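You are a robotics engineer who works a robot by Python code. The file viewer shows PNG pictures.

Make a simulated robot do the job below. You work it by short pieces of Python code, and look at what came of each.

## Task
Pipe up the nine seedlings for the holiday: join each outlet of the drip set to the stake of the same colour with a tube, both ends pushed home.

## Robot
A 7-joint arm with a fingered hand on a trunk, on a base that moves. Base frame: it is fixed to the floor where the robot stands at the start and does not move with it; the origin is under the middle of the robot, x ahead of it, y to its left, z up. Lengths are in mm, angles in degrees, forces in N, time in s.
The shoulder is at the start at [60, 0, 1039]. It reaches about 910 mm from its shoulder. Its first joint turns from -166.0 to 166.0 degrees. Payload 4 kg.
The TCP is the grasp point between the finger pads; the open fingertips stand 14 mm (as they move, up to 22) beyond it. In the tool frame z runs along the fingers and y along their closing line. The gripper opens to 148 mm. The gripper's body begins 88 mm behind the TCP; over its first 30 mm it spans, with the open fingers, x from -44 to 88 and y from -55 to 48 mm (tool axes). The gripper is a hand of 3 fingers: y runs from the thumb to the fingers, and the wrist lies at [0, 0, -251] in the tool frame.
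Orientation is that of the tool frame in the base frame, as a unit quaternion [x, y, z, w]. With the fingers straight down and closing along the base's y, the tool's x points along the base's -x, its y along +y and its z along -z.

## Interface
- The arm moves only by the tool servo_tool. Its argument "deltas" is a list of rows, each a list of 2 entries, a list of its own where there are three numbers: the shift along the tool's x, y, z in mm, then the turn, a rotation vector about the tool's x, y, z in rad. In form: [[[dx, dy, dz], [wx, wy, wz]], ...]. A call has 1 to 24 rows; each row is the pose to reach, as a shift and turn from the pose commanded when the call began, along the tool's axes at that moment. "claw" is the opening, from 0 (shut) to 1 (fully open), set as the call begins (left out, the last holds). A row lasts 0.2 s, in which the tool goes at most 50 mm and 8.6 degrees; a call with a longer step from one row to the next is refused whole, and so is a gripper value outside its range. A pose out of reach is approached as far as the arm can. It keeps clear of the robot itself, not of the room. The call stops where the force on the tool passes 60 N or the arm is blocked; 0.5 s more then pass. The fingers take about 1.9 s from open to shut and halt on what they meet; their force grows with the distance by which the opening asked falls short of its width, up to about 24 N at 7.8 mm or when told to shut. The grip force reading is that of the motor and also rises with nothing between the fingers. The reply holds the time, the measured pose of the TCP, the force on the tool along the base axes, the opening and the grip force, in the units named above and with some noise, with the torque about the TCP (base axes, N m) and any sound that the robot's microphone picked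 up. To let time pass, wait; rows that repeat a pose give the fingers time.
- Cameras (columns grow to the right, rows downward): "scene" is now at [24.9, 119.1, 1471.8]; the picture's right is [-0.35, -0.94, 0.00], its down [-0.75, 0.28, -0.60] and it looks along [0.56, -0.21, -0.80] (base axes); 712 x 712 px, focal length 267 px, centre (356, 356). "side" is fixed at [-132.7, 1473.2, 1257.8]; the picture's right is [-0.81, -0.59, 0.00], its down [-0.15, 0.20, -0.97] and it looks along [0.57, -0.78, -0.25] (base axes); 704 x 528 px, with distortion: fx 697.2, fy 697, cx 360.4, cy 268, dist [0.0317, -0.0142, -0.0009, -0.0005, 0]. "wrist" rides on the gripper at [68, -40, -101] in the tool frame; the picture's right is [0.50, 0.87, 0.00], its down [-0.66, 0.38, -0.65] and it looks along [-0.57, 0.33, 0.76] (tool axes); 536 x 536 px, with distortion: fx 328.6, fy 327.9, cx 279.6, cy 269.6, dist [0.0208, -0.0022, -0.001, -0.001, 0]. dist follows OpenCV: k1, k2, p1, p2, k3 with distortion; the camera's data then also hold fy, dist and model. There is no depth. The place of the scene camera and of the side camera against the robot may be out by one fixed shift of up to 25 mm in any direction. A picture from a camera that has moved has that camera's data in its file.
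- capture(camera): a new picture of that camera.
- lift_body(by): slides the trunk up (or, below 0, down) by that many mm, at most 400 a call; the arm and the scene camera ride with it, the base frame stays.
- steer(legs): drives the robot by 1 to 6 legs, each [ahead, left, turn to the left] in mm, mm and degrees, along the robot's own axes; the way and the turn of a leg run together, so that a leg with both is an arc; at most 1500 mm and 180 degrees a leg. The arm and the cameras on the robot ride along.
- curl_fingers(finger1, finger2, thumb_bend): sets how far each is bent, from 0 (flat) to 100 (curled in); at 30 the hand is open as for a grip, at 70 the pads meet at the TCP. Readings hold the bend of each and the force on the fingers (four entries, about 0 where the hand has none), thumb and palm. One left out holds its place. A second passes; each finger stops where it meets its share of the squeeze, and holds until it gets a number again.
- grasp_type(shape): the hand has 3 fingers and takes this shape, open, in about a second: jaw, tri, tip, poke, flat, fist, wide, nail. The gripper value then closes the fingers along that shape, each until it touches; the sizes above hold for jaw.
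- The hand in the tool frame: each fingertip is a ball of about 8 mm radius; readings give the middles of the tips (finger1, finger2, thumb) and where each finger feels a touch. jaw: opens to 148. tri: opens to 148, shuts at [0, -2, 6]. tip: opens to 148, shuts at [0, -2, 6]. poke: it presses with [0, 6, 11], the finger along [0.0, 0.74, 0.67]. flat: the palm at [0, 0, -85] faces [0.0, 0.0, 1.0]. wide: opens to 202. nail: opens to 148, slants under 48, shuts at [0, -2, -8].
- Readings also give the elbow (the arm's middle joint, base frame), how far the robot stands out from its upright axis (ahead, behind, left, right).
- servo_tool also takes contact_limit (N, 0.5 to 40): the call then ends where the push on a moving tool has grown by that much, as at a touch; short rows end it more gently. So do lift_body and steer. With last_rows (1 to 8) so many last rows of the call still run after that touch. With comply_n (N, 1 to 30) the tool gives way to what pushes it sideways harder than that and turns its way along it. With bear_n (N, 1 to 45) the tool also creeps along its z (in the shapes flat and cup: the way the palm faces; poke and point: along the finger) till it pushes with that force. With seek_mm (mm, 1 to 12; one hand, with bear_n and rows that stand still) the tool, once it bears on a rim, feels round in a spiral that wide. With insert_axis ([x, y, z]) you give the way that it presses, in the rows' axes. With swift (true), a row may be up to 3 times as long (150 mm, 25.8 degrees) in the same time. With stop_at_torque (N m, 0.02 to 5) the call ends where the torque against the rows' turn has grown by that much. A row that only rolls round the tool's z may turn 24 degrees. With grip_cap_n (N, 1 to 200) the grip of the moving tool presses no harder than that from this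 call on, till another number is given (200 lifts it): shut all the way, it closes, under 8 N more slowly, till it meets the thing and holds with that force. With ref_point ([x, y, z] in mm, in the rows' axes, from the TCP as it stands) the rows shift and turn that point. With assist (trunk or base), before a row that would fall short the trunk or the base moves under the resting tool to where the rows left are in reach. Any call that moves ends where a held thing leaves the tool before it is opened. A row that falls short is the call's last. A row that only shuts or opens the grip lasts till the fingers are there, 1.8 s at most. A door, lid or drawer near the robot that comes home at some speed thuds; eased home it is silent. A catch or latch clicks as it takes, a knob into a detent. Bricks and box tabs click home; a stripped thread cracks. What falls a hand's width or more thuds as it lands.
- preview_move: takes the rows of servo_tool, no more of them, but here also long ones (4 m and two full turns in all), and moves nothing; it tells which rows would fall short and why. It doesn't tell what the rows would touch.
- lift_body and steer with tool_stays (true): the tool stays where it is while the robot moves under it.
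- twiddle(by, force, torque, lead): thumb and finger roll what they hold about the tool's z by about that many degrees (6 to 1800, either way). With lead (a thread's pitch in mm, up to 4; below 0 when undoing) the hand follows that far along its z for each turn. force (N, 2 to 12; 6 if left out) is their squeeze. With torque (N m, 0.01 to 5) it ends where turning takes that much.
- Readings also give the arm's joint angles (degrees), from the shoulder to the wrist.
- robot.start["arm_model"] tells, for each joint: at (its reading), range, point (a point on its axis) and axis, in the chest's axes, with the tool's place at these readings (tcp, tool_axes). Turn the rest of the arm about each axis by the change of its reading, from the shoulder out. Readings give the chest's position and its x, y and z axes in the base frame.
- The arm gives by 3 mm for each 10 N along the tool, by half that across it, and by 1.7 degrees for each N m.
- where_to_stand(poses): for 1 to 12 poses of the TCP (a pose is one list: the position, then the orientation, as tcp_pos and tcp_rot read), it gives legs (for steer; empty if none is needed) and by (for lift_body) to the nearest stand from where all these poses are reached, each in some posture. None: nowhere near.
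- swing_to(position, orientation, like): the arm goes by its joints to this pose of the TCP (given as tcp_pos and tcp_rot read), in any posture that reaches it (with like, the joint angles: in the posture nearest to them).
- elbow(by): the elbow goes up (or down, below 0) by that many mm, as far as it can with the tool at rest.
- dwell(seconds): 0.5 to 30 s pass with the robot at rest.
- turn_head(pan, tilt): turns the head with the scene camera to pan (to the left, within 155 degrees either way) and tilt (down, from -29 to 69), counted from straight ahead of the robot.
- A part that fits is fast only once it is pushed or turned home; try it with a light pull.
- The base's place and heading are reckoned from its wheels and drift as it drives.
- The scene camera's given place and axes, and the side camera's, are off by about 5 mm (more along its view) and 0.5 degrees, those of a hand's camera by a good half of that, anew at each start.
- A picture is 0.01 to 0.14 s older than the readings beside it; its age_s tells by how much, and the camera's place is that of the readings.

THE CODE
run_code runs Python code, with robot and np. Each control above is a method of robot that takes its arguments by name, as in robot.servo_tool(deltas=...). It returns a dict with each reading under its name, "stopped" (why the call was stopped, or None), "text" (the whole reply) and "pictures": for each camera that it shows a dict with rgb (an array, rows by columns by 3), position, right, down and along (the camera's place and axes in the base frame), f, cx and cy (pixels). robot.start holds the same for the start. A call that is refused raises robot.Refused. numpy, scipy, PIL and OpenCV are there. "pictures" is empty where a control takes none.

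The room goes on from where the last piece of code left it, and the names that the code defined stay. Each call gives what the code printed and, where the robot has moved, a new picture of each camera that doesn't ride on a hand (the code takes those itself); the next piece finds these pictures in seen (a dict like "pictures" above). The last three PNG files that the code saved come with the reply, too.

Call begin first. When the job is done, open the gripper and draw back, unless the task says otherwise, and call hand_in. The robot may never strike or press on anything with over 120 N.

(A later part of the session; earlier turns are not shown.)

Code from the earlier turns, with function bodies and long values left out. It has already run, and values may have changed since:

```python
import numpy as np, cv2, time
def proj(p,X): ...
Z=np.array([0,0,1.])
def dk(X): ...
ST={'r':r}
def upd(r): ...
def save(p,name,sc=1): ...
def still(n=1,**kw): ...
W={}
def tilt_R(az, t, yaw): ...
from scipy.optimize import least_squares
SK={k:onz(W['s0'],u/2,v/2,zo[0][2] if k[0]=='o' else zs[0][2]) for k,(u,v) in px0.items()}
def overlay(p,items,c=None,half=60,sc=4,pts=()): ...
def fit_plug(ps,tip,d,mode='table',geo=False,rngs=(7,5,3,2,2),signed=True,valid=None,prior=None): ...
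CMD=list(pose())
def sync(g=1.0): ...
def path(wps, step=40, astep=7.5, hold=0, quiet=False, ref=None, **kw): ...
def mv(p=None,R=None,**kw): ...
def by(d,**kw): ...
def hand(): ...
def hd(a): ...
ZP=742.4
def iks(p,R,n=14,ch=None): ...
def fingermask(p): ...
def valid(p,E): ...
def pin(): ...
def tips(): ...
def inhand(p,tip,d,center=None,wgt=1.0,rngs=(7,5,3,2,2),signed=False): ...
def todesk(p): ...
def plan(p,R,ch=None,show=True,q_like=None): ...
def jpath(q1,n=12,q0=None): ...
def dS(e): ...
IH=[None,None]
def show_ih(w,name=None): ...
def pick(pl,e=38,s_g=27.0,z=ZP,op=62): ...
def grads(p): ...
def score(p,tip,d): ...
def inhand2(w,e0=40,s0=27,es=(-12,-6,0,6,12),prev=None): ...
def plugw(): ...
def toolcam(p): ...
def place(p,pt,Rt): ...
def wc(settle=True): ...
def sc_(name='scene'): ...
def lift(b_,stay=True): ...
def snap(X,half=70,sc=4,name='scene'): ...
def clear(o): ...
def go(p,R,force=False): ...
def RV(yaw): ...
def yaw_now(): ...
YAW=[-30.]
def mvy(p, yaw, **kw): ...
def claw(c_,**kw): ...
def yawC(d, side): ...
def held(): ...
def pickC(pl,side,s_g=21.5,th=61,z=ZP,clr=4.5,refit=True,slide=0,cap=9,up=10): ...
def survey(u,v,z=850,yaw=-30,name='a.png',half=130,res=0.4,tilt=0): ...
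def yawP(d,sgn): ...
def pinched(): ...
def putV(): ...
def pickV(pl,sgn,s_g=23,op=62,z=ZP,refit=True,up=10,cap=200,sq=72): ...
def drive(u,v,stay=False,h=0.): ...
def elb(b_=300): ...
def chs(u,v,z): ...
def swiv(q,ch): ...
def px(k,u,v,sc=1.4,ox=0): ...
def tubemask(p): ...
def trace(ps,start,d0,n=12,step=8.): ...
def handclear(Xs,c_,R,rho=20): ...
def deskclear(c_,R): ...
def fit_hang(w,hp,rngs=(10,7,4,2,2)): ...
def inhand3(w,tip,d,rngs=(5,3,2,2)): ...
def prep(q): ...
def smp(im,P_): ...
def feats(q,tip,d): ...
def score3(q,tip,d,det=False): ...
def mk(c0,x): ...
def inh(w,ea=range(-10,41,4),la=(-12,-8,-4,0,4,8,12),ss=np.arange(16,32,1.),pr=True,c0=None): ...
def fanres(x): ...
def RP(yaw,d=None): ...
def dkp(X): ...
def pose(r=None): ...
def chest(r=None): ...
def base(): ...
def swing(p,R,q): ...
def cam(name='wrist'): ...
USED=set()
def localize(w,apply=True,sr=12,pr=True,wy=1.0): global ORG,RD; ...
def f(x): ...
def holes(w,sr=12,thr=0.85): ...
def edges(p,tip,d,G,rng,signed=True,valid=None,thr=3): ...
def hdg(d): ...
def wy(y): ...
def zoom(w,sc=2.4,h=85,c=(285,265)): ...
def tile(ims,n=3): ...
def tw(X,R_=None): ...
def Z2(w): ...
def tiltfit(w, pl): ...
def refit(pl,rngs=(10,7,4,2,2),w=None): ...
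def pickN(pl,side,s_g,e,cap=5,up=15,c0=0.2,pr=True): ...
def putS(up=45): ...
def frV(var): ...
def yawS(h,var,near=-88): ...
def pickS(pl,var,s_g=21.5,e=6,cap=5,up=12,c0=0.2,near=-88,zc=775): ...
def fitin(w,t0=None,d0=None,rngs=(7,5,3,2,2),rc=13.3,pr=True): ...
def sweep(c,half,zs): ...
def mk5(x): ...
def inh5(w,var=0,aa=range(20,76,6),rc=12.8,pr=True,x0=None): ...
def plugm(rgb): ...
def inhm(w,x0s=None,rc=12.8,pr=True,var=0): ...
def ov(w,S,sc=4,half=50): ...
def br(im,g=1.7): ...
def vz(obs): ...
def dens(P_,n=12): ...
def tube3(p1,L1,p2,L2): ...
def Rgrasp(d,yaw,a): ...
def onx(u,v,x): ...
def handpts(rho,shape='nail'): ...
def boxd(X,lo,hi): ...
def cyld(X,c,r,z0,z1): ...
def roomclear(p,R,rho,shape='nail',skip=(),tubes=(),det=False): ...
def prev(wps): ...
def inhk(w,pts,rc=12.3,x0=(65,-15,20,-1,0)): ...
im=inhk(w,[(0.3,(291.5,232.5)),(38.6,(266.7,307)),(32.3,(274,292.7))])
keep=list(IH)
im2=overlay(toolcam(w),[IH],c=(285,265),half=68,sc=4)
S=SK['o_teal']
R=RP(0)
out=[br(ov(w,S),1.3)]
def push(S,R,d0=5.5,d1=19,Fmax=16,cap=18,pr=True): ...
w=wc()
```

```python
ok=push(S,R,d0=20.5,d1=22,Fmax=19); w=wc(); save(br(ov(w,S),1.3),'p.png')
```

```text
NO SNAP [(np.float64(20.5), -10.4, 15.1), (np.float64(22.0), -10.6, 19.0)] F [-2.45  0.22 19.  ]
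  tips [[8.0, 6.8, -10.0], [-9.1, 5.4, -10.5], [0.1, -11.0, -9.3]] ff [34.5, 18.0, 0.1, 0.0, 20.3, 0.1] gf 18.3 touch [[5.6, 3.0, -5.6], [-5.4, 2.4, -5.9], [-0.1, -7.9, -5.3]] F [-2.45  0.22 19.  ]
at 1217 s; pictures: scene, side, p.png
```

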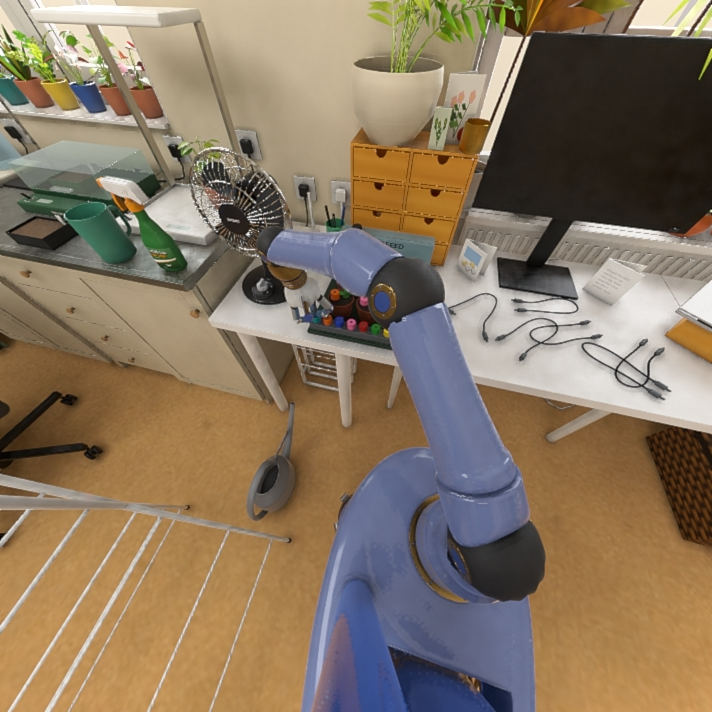

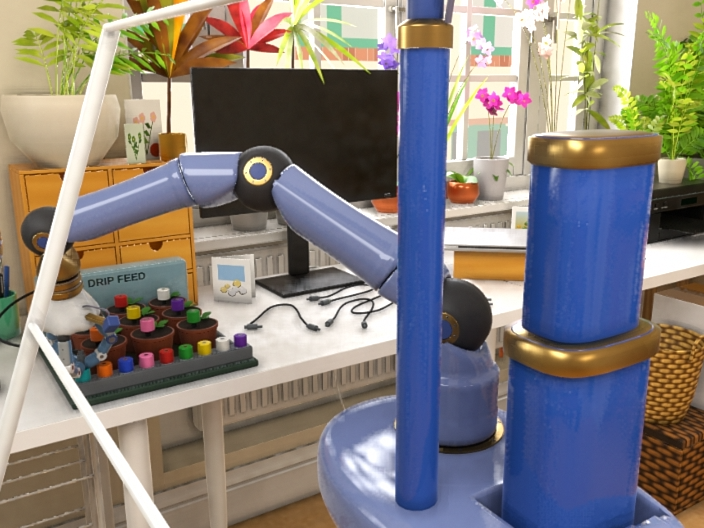

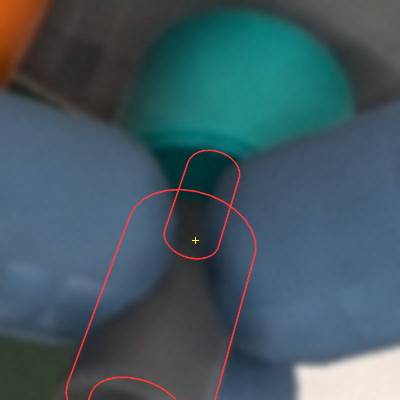

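```python
def regrip(S,R,up=8):
    mv(S+[0,0,-10.5],R,ref=IH[0],step=2,hold=1,quiet=True)
    claw(0.15); z0=zoom(cam('wrist'),2.4,85,(285,255))
    IH[0]=IH[0]+up*IH[1]
    mv(S+[0,0,-9.5],R,ref=IH[0],step=3,quiet=True); z1=zoom(cam('wrist'),2.4,85,(285,255))
    still(6,claw=0,grip_cap_n=12); hand()
    return [z0,z1]
out=regrip(S,R)
ok=push(S,R,d0=11,d1=23,Fmax=17); w=wc(); out.append(ov(w,S)); save(br(tile(out),1.3),'p.png')
```

```text
tips [[10.8, 6.2, -7.2], [-10.7, 6.4, -8.4], [0.6, -11.6, -7.6]] ff [13.0, 10.8, 0.0, 0.0, 10.5, 0.0] gf 12.4 touch [[7.1, 4.4, 0.4], [-7.0, 3.0, -7.5], [-0.1, -7.0, -9.0]] F [-2.87  2.96  0.4 ]
['heard: snap']
snap [(np.float64(11.0), -9.3, 2.6), (np.float64(12.5), -9.8, 4.9), (np.float64(14.0), -8.6, 7.3), (np.float64(15.5), -8.8, 8.3), (np.float64(17.0), -9.1, 10.1), (np.float64(18.5), -11.2, 9.1)] F [-5.9   0.27  9.1 ]
  tips [[10.8, 6.4, -8.5], [-11.2, 6.0, -8.0], [0.5, -11.7, -8.6]] ff [19.3, 18.1, 0.1, 0.1, 19.8, 0.1] gf 18.2 touch [[5.2, 4.1, -1.4], [-6.9, 3.5, -8.4], [-0.9, -7.0, -7.8]] F [-5.9   0.27  9.1 ]
at 1229 s; pictures: scene, side, p.png
```

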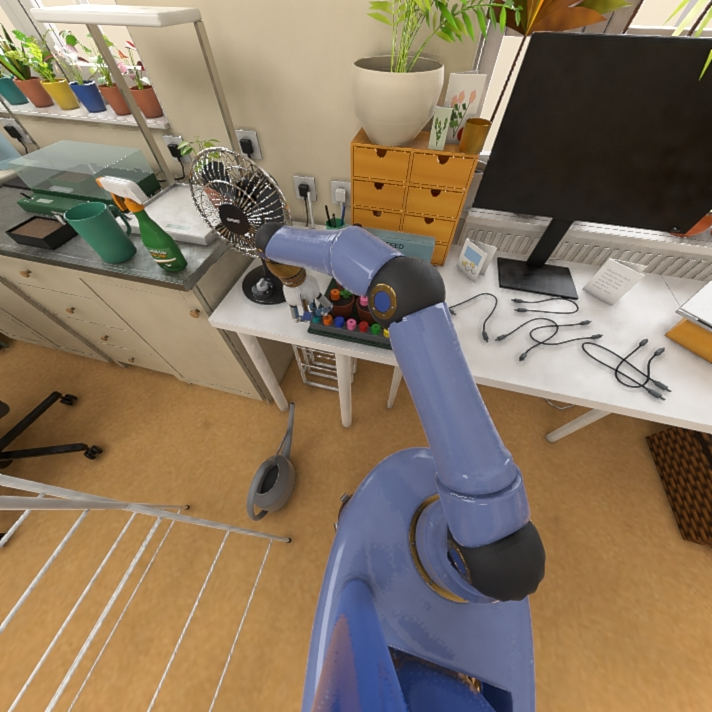

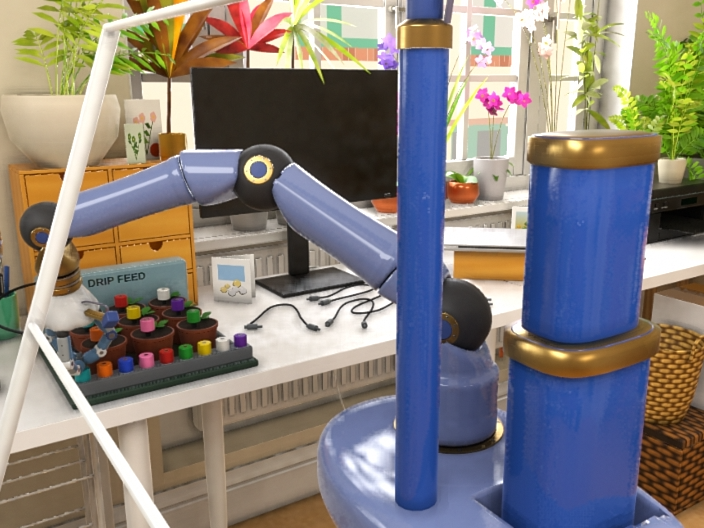

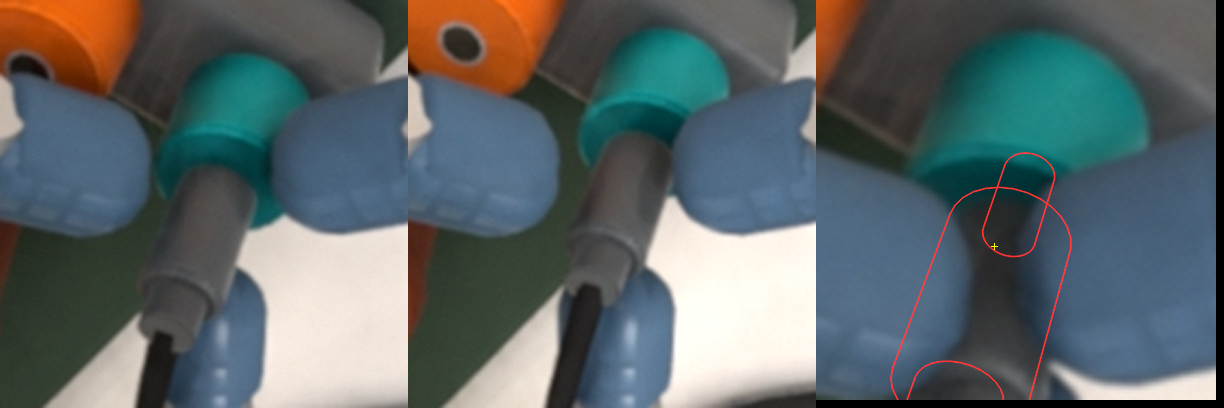

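```python
mv(S+[0,0,-12],R,ref=IH[0],step=2,hold=1,quiet=True)
claw(0.3,grip_cap_n=200); sync(); USED.add('o_teal')
by([0,0,25],step=8,quiet=True); by([-45,-10,30],step=12,quiet=True); by([-20,-30,60],step=20,quiet=True)
mv(np.array([470,1060,980.]),RV(-20),quiet=True,claw=0.8); YAW[0]=-20
lift(100); drive(100,740,stay=True)
w=wc(); localize(w); save(w,'w.png',1.5)
```

```text
t 1240.3 pos [ 471.14 1062.16  979.11] F [-0.85  0.53  0.9 ] w 116.1 gf 0.1 q [-21, 36, 31, 73, -18, 75, -18] stop None 
base (array([ 98.83, 741.06]), np.float64(-0.07150368601083557)) None
loc n 14 shift [-0.47  0.27  0.2   0.09] res 0.21
at 1244 s; pictures: scene, side, w.png
```

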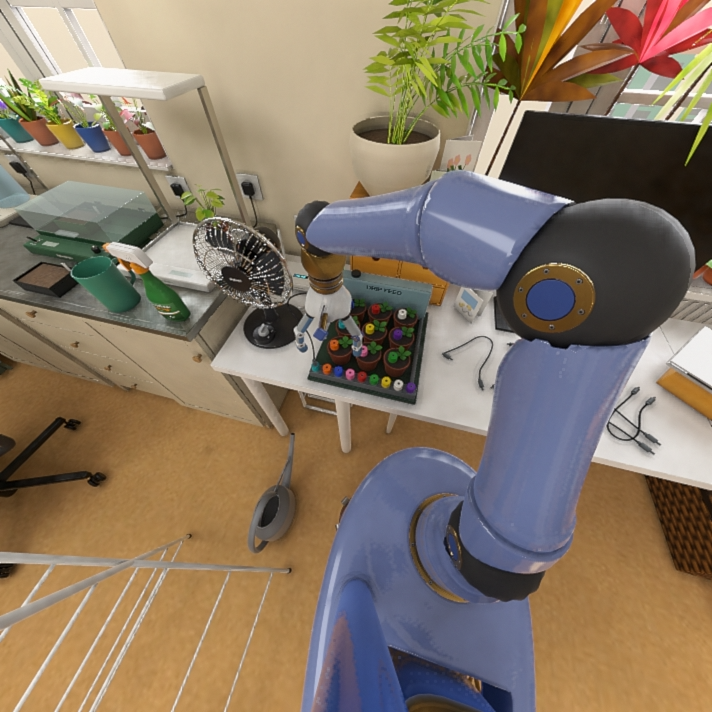

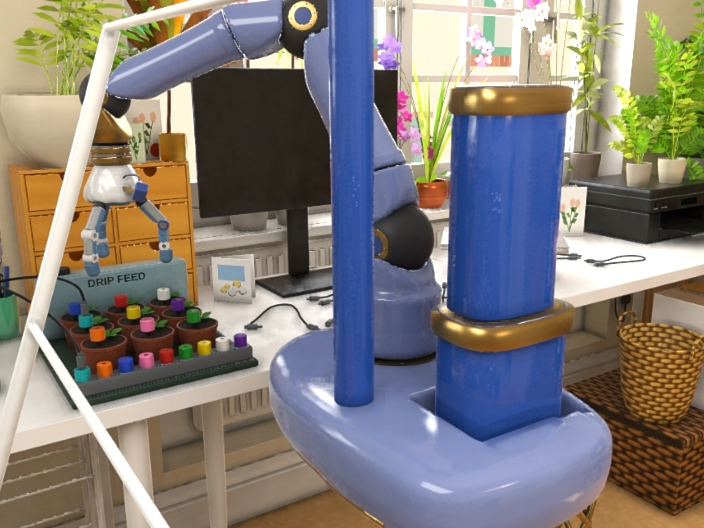

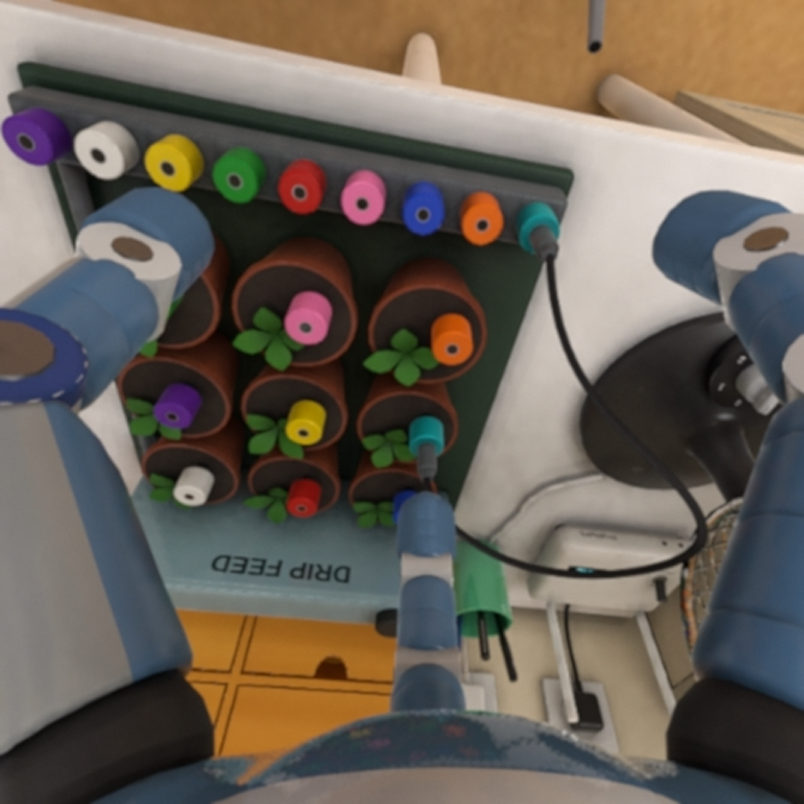

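```python
mvy([560,800,960],-30,quiet=True)
survey(680,660,z=890,half=170,res=0.45)
```

```text
at 1249 s; pictures: scene, side, a.png
```

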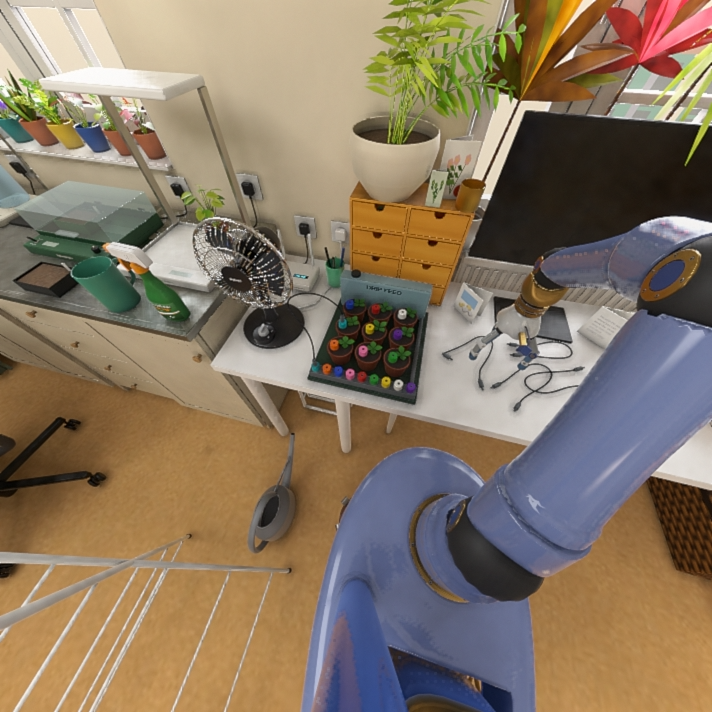

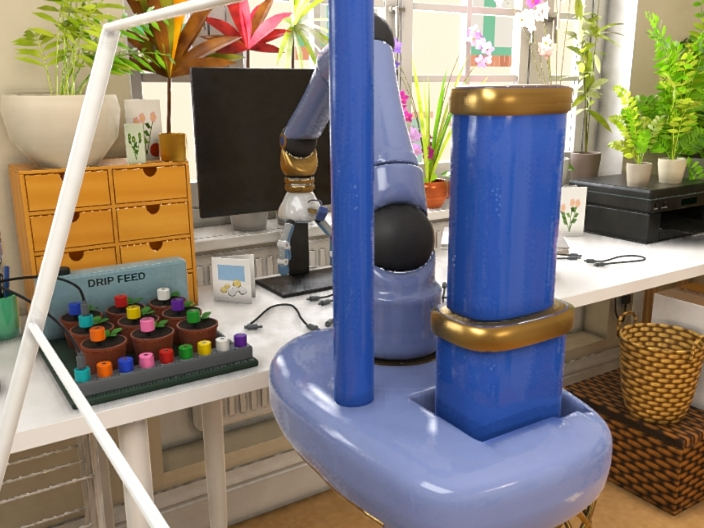

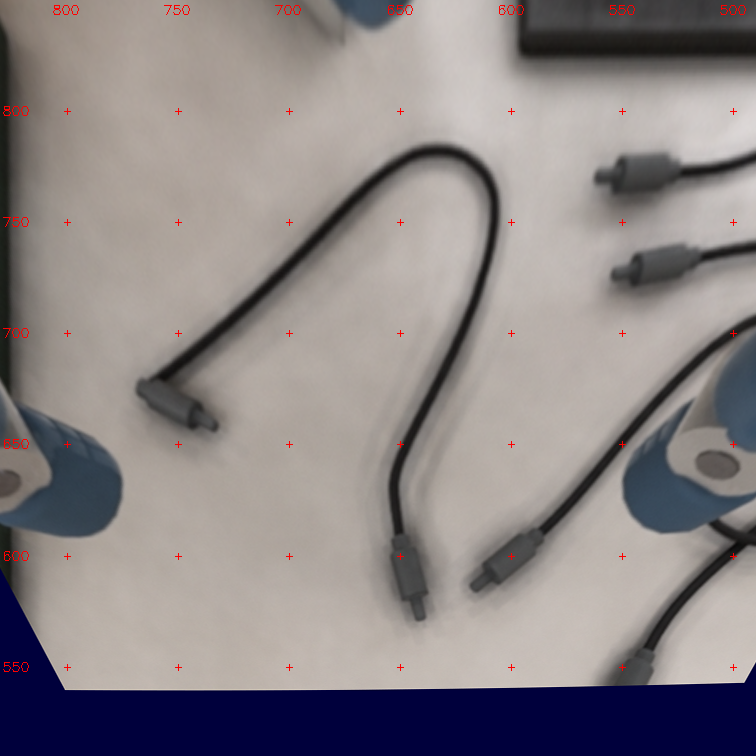

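```python
def poke(pts,yaw,z=745.8,t=15,lim=3.0,step=6,up=60):
    if ST['r']['shape']!='jaw': upd(robot.grasp_type(shape='jaw'))
    claw(0.7); ref=tips()[2].copy(); ref[0]=0
    R=tilt_R(-90+yaw,t,yaw); p0=np.r_[pts[0][:2],z]
    mvy(np.r_[(p0-R@ref)[:2],max(CMD[0][2],z+up)],yaw,quiet=True)
    mv(p0+[0,0,20],R,ref=ref,quiet=True)
    r=mv(p0,R,ref=ref,step=4,contact_limit=2.5,quiet=True)
    if not r['stopped']: r=path([(np.r_[p[:2],p[2] if len(p)>2 else z],R) for p in pts[1:]],ref=ref,step=step,contact_limit=lim,quiet=True)
    by([0,0,up],quiet=True); return r['stopped']
poke([(679,728),(655,750),(640,772)],-150)
survey(680,720,z=860,yaw=-120,half=130,res=0.45)
```

```text
at 1266 s; pictures: scene, side, a.png
```

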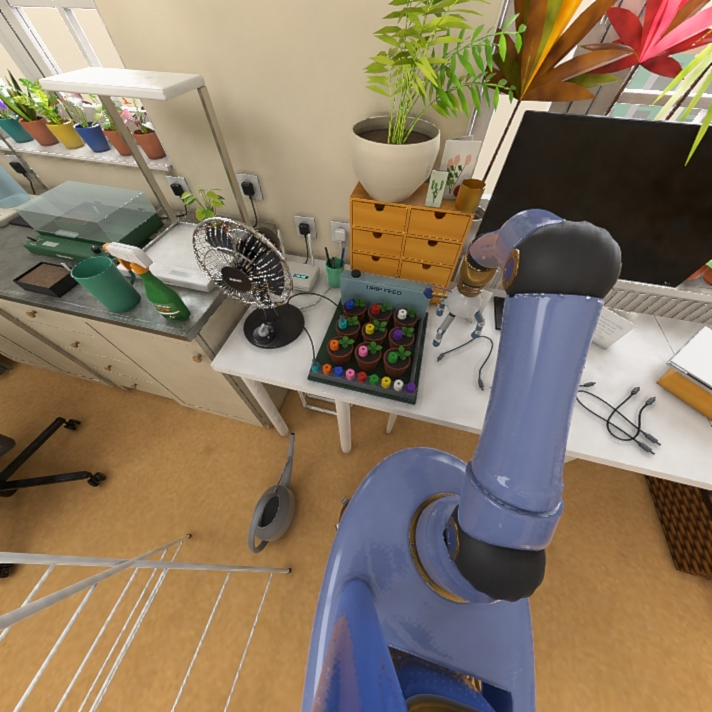

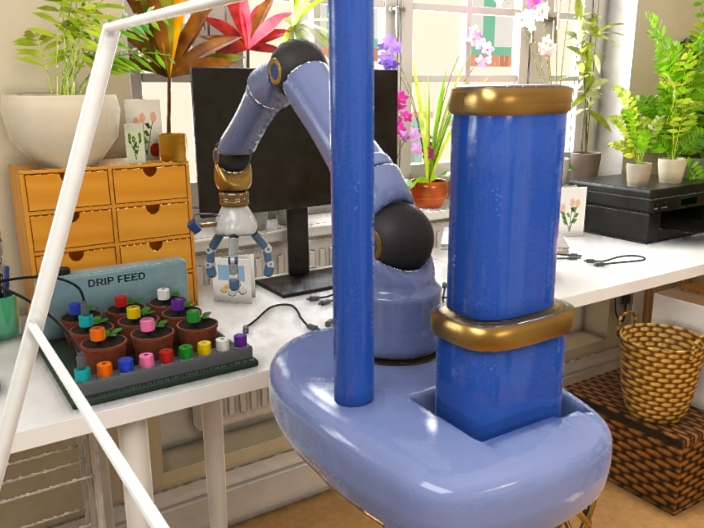

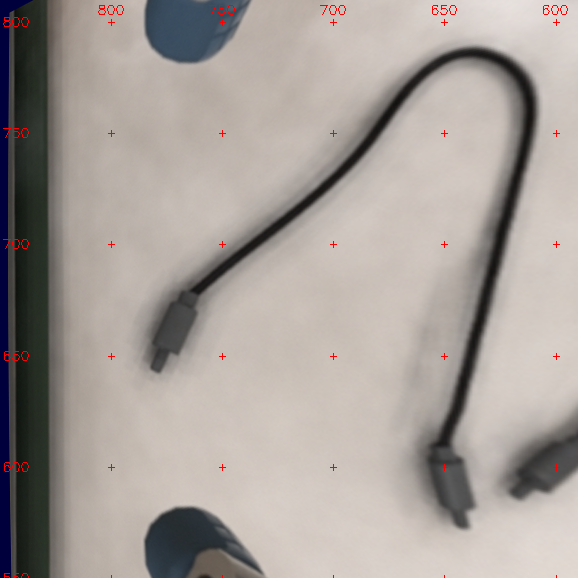

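```python
def PL(u,v,h,w=None,rngs=(9,7,4,2,2)):
    w=W['a'] if w is None else w
    o=fit_plug([w],np.array([u,v,ZP]),hd(h),valid=valid,rngs=rngs); print('plug',o[0],round(hdg(o[1]),1),o[3]); return o
def seat():
    by([0,0,6],step=4,quiet=True)
    still(6,claw=0,grip_cap_n=8); still(6,claw=0,grip_cap_n=12); hand()
    w=wc(); im=inhm(w,[(10,-5,24,-4,-4),(20,-5,24,-4,-4)]); return im
pl=PL(643,781,155)
if pickS(pl,0,s_g=23.3): save(seat(),'q.png')
```

```text
plug [643.12 780.7  742.4 ] 155.1 (0.01, [93])
refit [-0.26 -0.83  0.  ] 154.7 (0.03, [112])
t 1276.8 pos [666.17 774.83 736.21] F [0.16 0.7  3.1 ] w 29.5 gf 0.0 q [7, 53, 14, 87, -12, 47, -54] stop stopped in row 13: the force on the tool changed by as much as was asked; the commanded pose now lies on the row's line, as far along as the tool got 
  tips [[11.0, 7.2, -8.8], [-10.3, 6.3, -9.2], [0.5, -17.5, -8.3]] ff [3.6, 2.5, 0.0, 0.0, 5.6, 0.0] gf 5.1 touch [[9.6, 0.9, -5.6], [-10.1, -0.7, -7.9], [0.2, -10.5, -7.7]] F [ 0.48 -0.13  0.5 ]
  tips [[6.8, 6.9, -10.0], [-7.2, 7.6, -9.6], [0.1, -14.9, -9.1]] ff [6.9, 8.8, 0.0, 0.1, 11.9, 0.1] gf 11.7 touch [[4.9, 2.1, -6.7], [-5.3, 1.6, -7.8], [0.8, -10.2, -7.4]] F [ 0.02  0.22 -0.1 ]
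inhand tip [ 32.92 -11.3  -12.54] d [ 0.98 -0.12  0.15] x [ 8.42 -7.18 33.11 -7.1  -8.99] err 241.3 r [16.2 16.5 11.2] s [27.5 41.3 31.3] [(np.float64(241.8), 11)]
at 1286 s; pictures: scene, side, p.png, q.png
```

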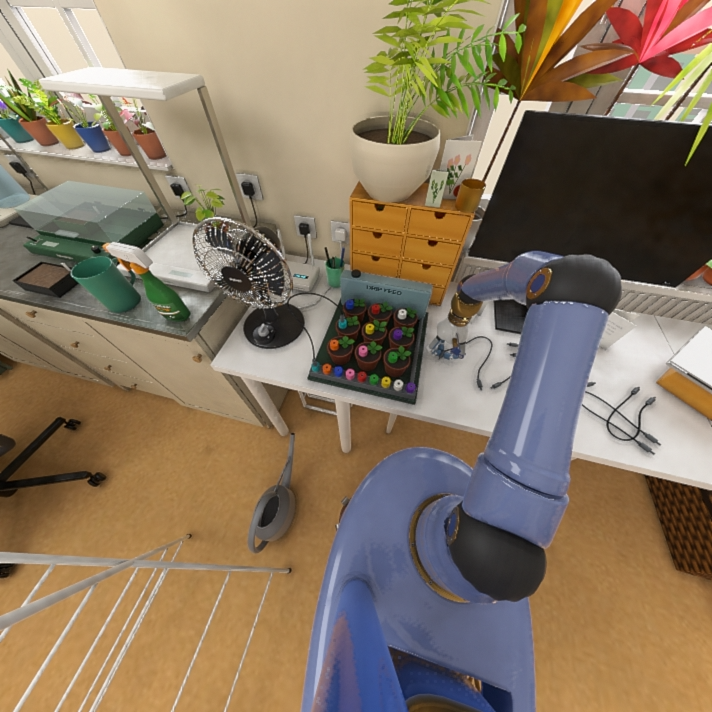

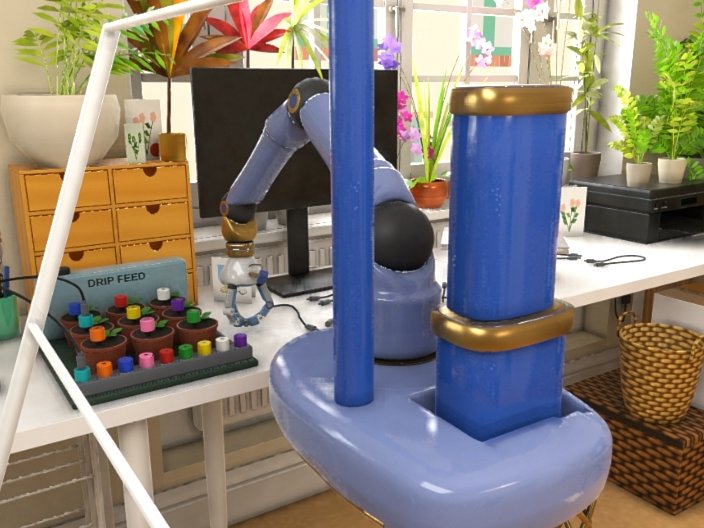

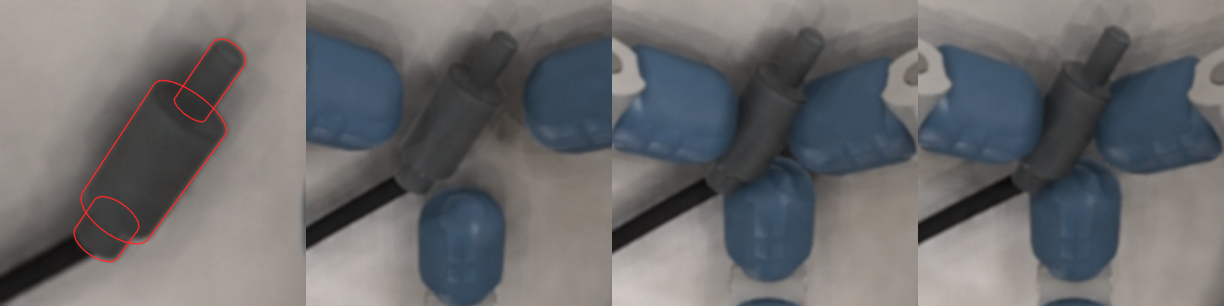

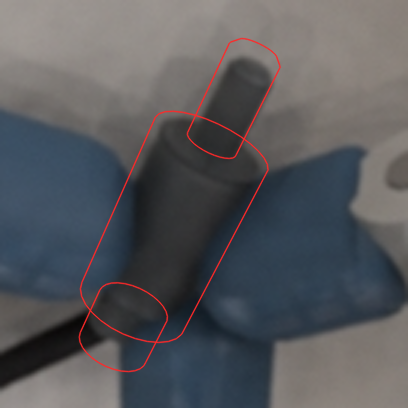

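```python
def seat():
    by([0,0,6],step=4,quiet=True)
    still(6,claw=0,grip_cap_n=8); still(6,claw=0,grip_cap_n=12); hand()
    return zoom(cam('wrist'),1.8)
def pivot(key,yaw,zt1=-12.5,L=20.5,cy=-9):
    S=SK[key]; R=RV(yaw); YAW[0]=yaw
    mv(S+[0,0,30],R,ref=[-L-1,cy,0],quiet=True); w=wc(); localize(w)
    mv(S+[0,0,7],R,ref=[-L-1,cy,0],step=10,quiet=True,grip_cap_n=6,claw=0); w=wc(); localize(w)
    out=[zoom(w,1.8,100,(285,245))]
    mv(S+[0,0,3],R,ref=[-L,cy,0],step=3,quiet=True)
    r=mv(S,R,ref=[-L,cy,-2],step=1.5,quiet=True,claw=0,grip_cap_n=3.5); Fs=[]
    for zt in np.r_[np.arange(-4,zt1,-2.),zt1]:
        r=mv(S,R,ref=[-L,cy,zt],step=1.0,quiet=True); F=dk(r['contact_force']); Fs.append(round(float(F[2]),1))
        if r['stopped'] or not held() or F[2]>13: break
    print('pivot F',Fs); hand(); out.append(zoom(cam('wrist'),1.8,100,(285,245)))
    still(2,claw=0,grip_cap_n=7)
    mv(S,R,ref=[-24,cy-1,zt1+1],step=3,quiet=True); by([0,0,42],step=8,quiet=True,claw=0,grip_cap_n=12)
    still(4); w=wc(); hand(); W['p']=w
    out.append(inhm(w)); out.append(zoom(w,3,68,(295,240))); save(br(tile(out,4),1.2),'p.png')
    return held() and ST['ihe']<60
mvy([640,800,850],-40,quiet=True); mvy([565,930,880],-70,quiet=True)
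print(pivot('s_green',-70))
```

```text
OFF [-2.5   0.88 -4.59] 0.5156493677710354 head pan, tilt: [14.9, 55.1]
t 1288.3 pos [562.5  930.88 875.41] F [-0.07  0.19  0.6 ] w 11.4 gf 12.1 q [-20, 25, 8, 106, -4, 49, 10] stop off 
loc n 7 shift [-0.44 -0.11 -0.55  0.15] res 0.13
loc n 7 shift [-0.97 -0.14 -1.05 -0.04] res 0.47
pivot F [1.9, 3.6, 4.4, 2.8, 0.4, 1.1]
  tips [[8.0, 6.5, -7.4], [-5.1, 8.2, -9.1], [0.6, -14.8, -7.1]] ff [3.4, 5.4, 0.0, 0.0, 5.8, 0.0] gf 3.9 touch [[6.0, 2.5, -6.1], [-4.3, 2.5, -9.1], [1.2, -9.4, -5.4]] F [0.94 3.68 1.1 ]
  tips [[6.9, 6.4, -8.5], [-6.1, 7.2, -10.5], [0.6, -14.8, -7.1]] ff [8.9, 10.9, 0.0, 0.1, 13.5, 0.0] gf 11.9 touch [[3.6, 3.1, -6.1], [-3.3, 2.7, -8.0], [-0.2, -9.6, -7.6]] F [ 0.2  -0.78  0.3 ]
inhand tip [24.54 -6.22  7.44] d [ 0.84 -0.08  0.54] x [32.37 -5.1  29.64 -4.02  0.08] err 48.6 r [11.5 10.8 10.7] s [24.3 36.4 27.3] []
True
at 1305 s; pictures: scene, side, p.png
```

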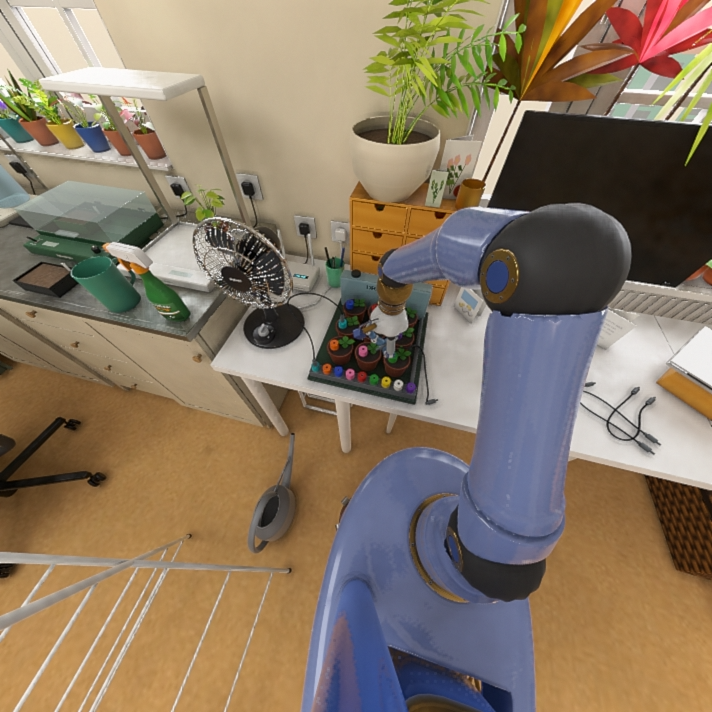

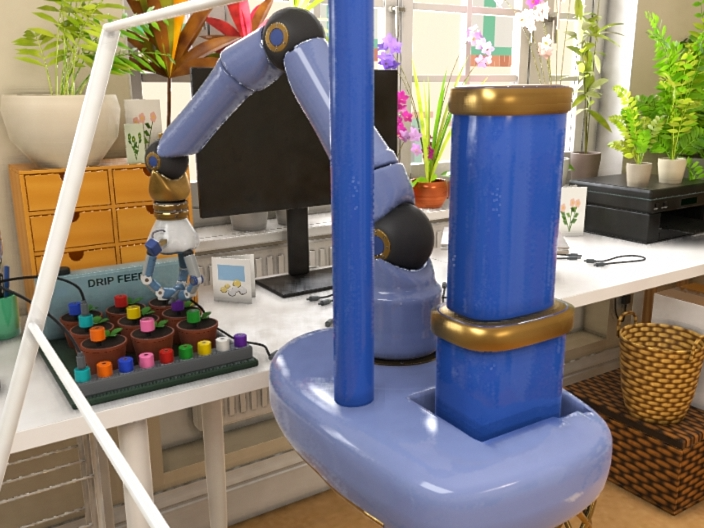

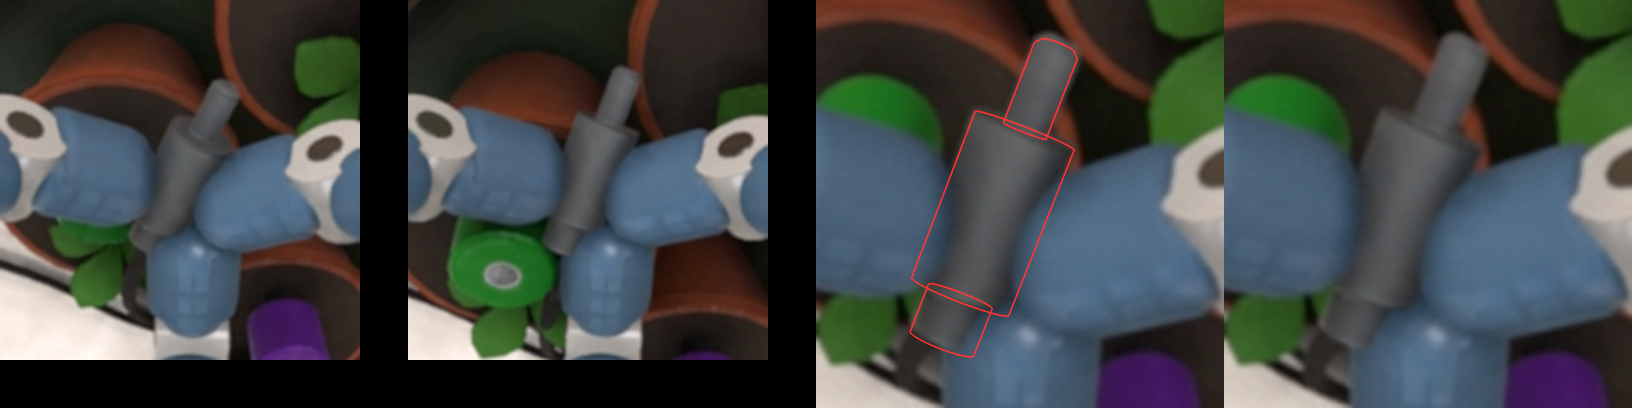

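```python
def pivot2(key,yaw,a1=58,pre=2.0,cap=4):
    S=SK[key]; R=RV(yaw); YAW[0]=yaw; x=ST['ih']; dh=R@np.r_[IH[1][:2],0]; dh/=np.linalg.norm(dh)
    a0=np.radians(x[0]); N=IH[0]-2.0*IH[1]            # centre of the rounded nose
    C=S-dh*(11.5+2.6)-[0,0,5.5]; Lr=x[2]-2.0
    mv(C-4*dh+[0,0,25],R,ref=N,quiet=True); w=wc(); localize(w)
    mv(C-4*dh,R,ref=N,step=8,quiet=True,claw=0,grip_cap_n=cap)
    mv(C+pre*dh,R,ref=N,step=1.5,quiet=True); out=[zoom(cam('wrist'),1.8,100,(285,245))]; Fs=[]
    for a in np.radians(np.linspace(x[0],a1,5)[1:]):
        off=dh*Lr*(np.cos(a0)-np.cos(a))+Z*Lr*(np.sin(a)-np.sin(a0))*0.85
        r=mv(C+pre*dh+off,R,ref=N,step=1.5,quiet=True); Fs.append(dk(r['contact_force']).round(1).tolist())
        if r['stopped'] or not held() or np.linalg.norm(r['contact_force'])>10: break
    print('pivot2 F',Fs); hand(); out.append(zoom(cam('wrist'),1.8,100,(285,245)))
    still(1,claw=0,grip_cap_n=8); by(-6*dh,step=3,quiet=True); by([0,0,35],step=10,quiet=True,claw=0,grip_cap_n=12)
    still(3); w=wc(); hand(); W['p']=w
    out.append(inhm(w,[(50,-8,28,-3,0),(60,-8,26,-3,0)])); out.append(zoom(w,3,68,(295,240))); save(br(tile(out,4),1.2),'p.png')
    return held() and ST['ihe']<60
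print(pivot2('s_pink',-70))
```

```text
loc n 6 shift [0.52 0.78 1.05 0.01] res 0.26
pivot2 F [[2.0, -2.0, 1.2], [0.6, -1.0, -0.5], [0.3, -1.7, 0.0], [-0.7, -1.0, -0.5]]
  tips [[7.5, 4.6, -10.1], [-9.7, 8.3, -6.8], [0.6, -13.5, -7.1]] ff [1.3, 5.9, 0.0, 0.0, 5.2, 0.0] gf 3.3 touch [[3.9, 1.3, -2.8], [-5.9, 3.5, -4.1], [-1.1, -8.6, -3.1]] F [-0.68 -1.01 -0.5 ]
  tips [[7.3, 5.3, -10.4], [-8.5, 7.6, -7.8], [0.6, -13.5, -7.1]] ff [4.5, 8.3, 0.0, 0.1, 8.3, 0.0] gf 8.2 touch [[5.0, -0.1, -1.9], [-6.1, 2.9, -4.3], [-0.9, -8.9, -2.3]] F [ 1.45  0.13 -0.4 ]
inhand tip [ 7.98 -4.54 24.12] d [ 0.36 -0.04  0.93] x [68.96 -7.12 33.49 -3.51  3.8 ] err 36.7 r [14.4 11.3 11.2] s [32.9 36.2 31.4] [(np.float64(36.7), 69)]
True
at 1318 s; pictures: scene, side, p.png
```

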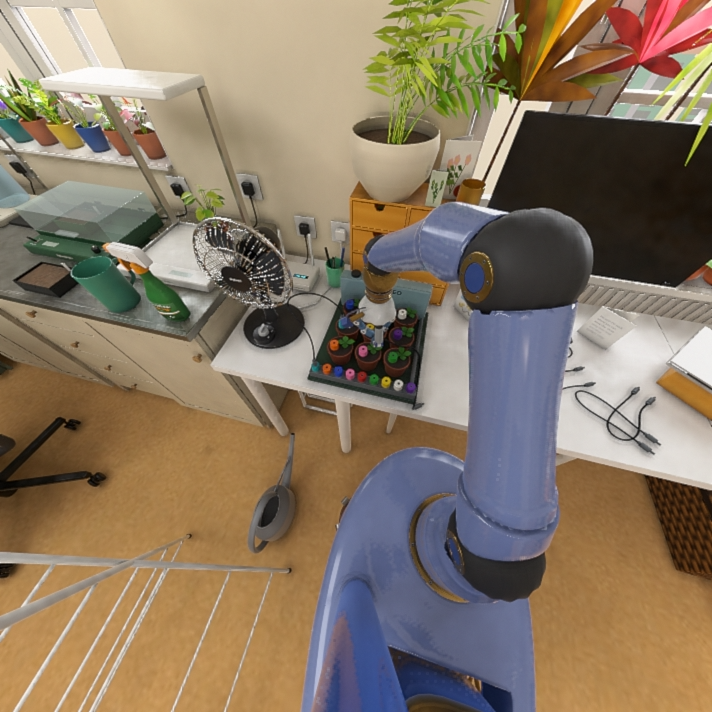

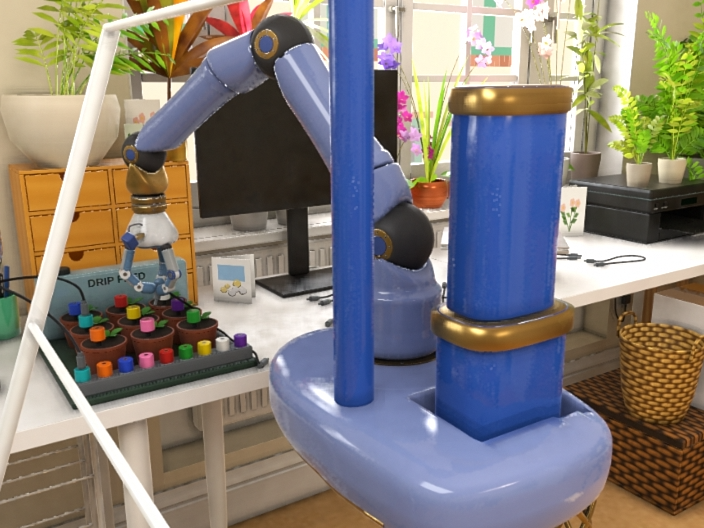

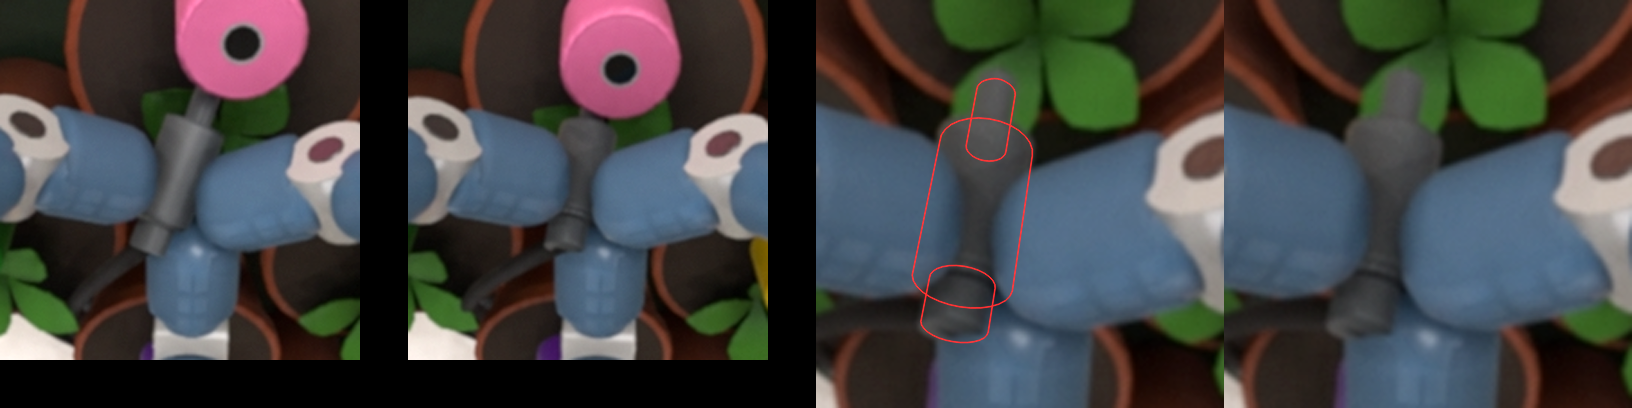

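```python
def aim(key,yaw,via=None,h=25,fit=True):
    S=SK[key]; R=RP(yaw); YAW[0]=yaw
    print('clear',roomclear(S-[0,0,11]-R@IH[0],R,(9,9,15),skip=(key,)))
    r=path(([] if via is None else [(np.array(v_,float),R) for v_ in via])+[(S+[0,0,h],R)],ref=IH[0],step=22,quiet=True)
    if r['stopped']: r=mv(S+[0,0,h],R,ref=IH[0],step=22,quiet=True)
    w=wc(); localize(w)
    mv(S+[0,0,4],R,ref=IH[0],step=8,quiet=True); w=wc(); localize(w); mv(S+[0,0,3],R,ref=IH[0],quiet=True)
    W['i']=w=wc(); hand(); return S,R,br(ov(w,S),1.4)
def feel(S,R,off=(0,0)):
    o=np.r_[off,0]
    if np.any(o): mv(S+o+[0,0,2.5],R,ref=IH[0],step=2,quiet=True)
    r=mv(S+o+[0,0,-7],R,ref=IH[0],step=0.8,contact_limit=3.0,quiet=True); e=tw(IH[0])-S; print('tip',e,'F',dk(r['contact_force']))
    return e,br(ov(wc(),S),1.4)
still(1,claw=0,grip_cap_n=9)
S,R,im0=aim('o_orange',-10,via=[(520,1060,870)])
save(tile([im0]),'p.png',2)
```

```text
clear (np.float64(10.6), 'plugo_teal', 2)
loc n 5 shift [ 2.03 -1.13 -0.19 -0.1 ] res 0.34
loc n 3 shift [-0.2  -0.57 -0.11  0.1 ] res 0.23
  tips [[7.3, 3.9, -9.8], [-8.5, 7.6, -7.8], [0.6, -13.5, -7.1]] ff [3.4, 7.8, 0.1, 0.0, 7.9, 0.0] gf 6.0 touch [[3.1, 0.4, -3.4], [-5.9, 1.9, -4.1], [-1.7, -9.4, -3.6]] F [-0.37 -0.14  0.9 ]
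at 1325 s; pictures: scene, side, p.png
```

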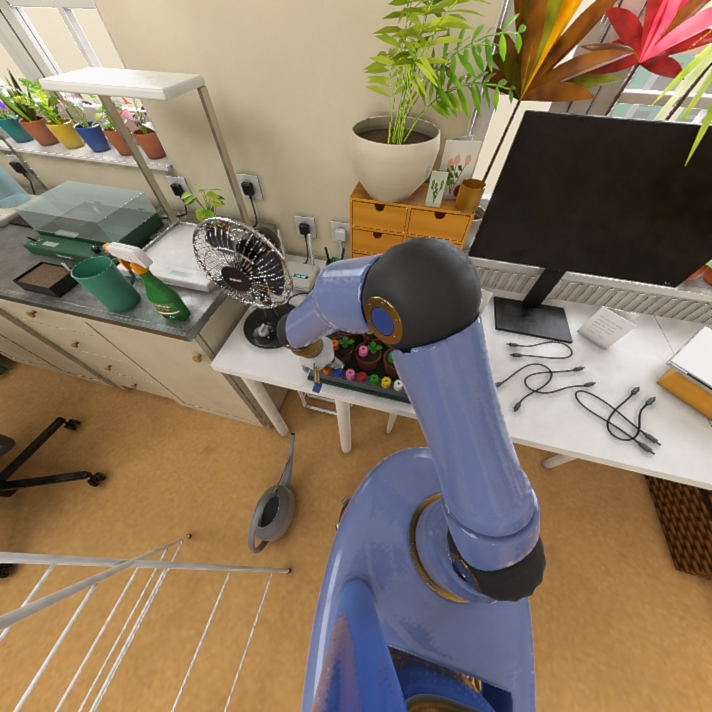

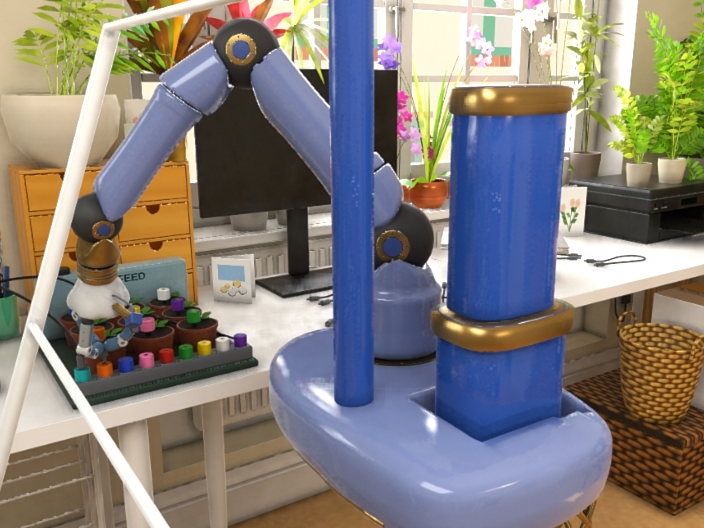

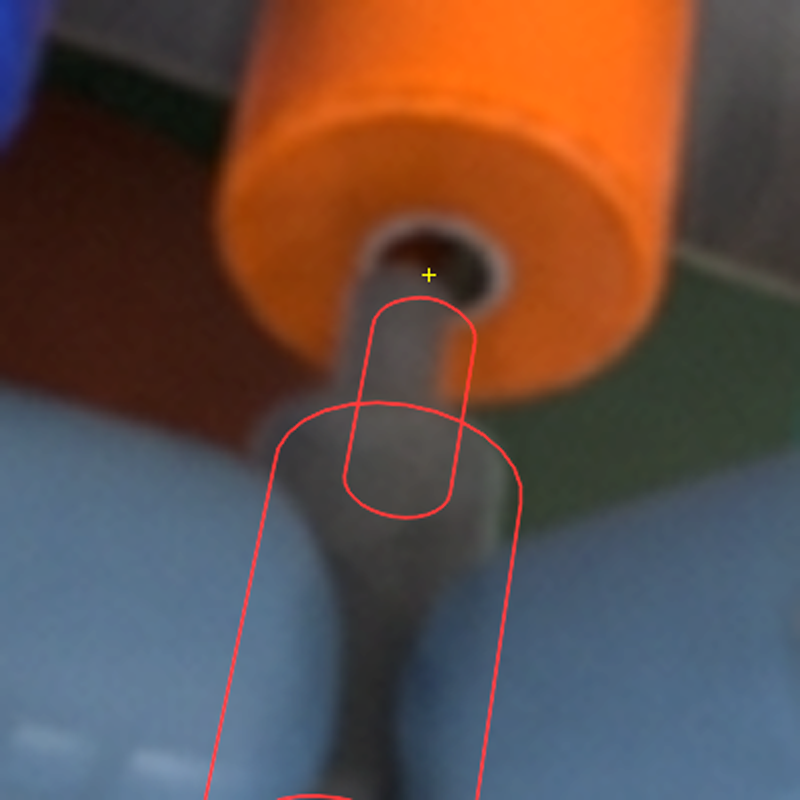

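```python
im1=inhm(W['i'],[ST['ih']]); R=RP(-10)
mv(S+[0,0,3],R,ref=IH[0],step=3,quiet=True); w=wc(); im2=br(ov(w,S),1.4)
e,im3=feel(S,R); hand()
save(tile([br(im1,1.4),im2,im3]),'p.png')
```

```text
inhand tip [ 3.72 -4.32 26.3 ] d [ 0.22 -0.03  0.98] x [77.28 -6.57 34.87 -3.86  3.58] err 66.7 r [13.6 11.9 10.9] s [34.6 36.2 33. ] []
t 1327.9 pos [ 498.04 1103.18  821.65] F [-0.05  0.41  1.5 ] w 6.8 gf 6.2 q [-40, 35, 16, 105, -33, 39, -2] stop stopped in row 5: the force on the tool changed by as much as was asked; the commanded pose now lies on the row's line, as far along as the tool got 
tip [0.75 0.38 0.88] F [-0.05  0.41  1.5 ]
  tips [[7.3, 3.9, -9.8], [-8.5, 7.6, -7.8], [0.6, -13.5, -7.1]] ff [4.0, 7.6, 0.1, 0.0, 7.4, 0.0] gf 6.2 touch [[1.7, 0.1, -3.4], [-6.1, 2.8, -3.9], [-1.7, -9.3, -3.6]] F [-0.65 -0.25  0.9 ]
at 1328 s; pictures: scene, side, p.png
```

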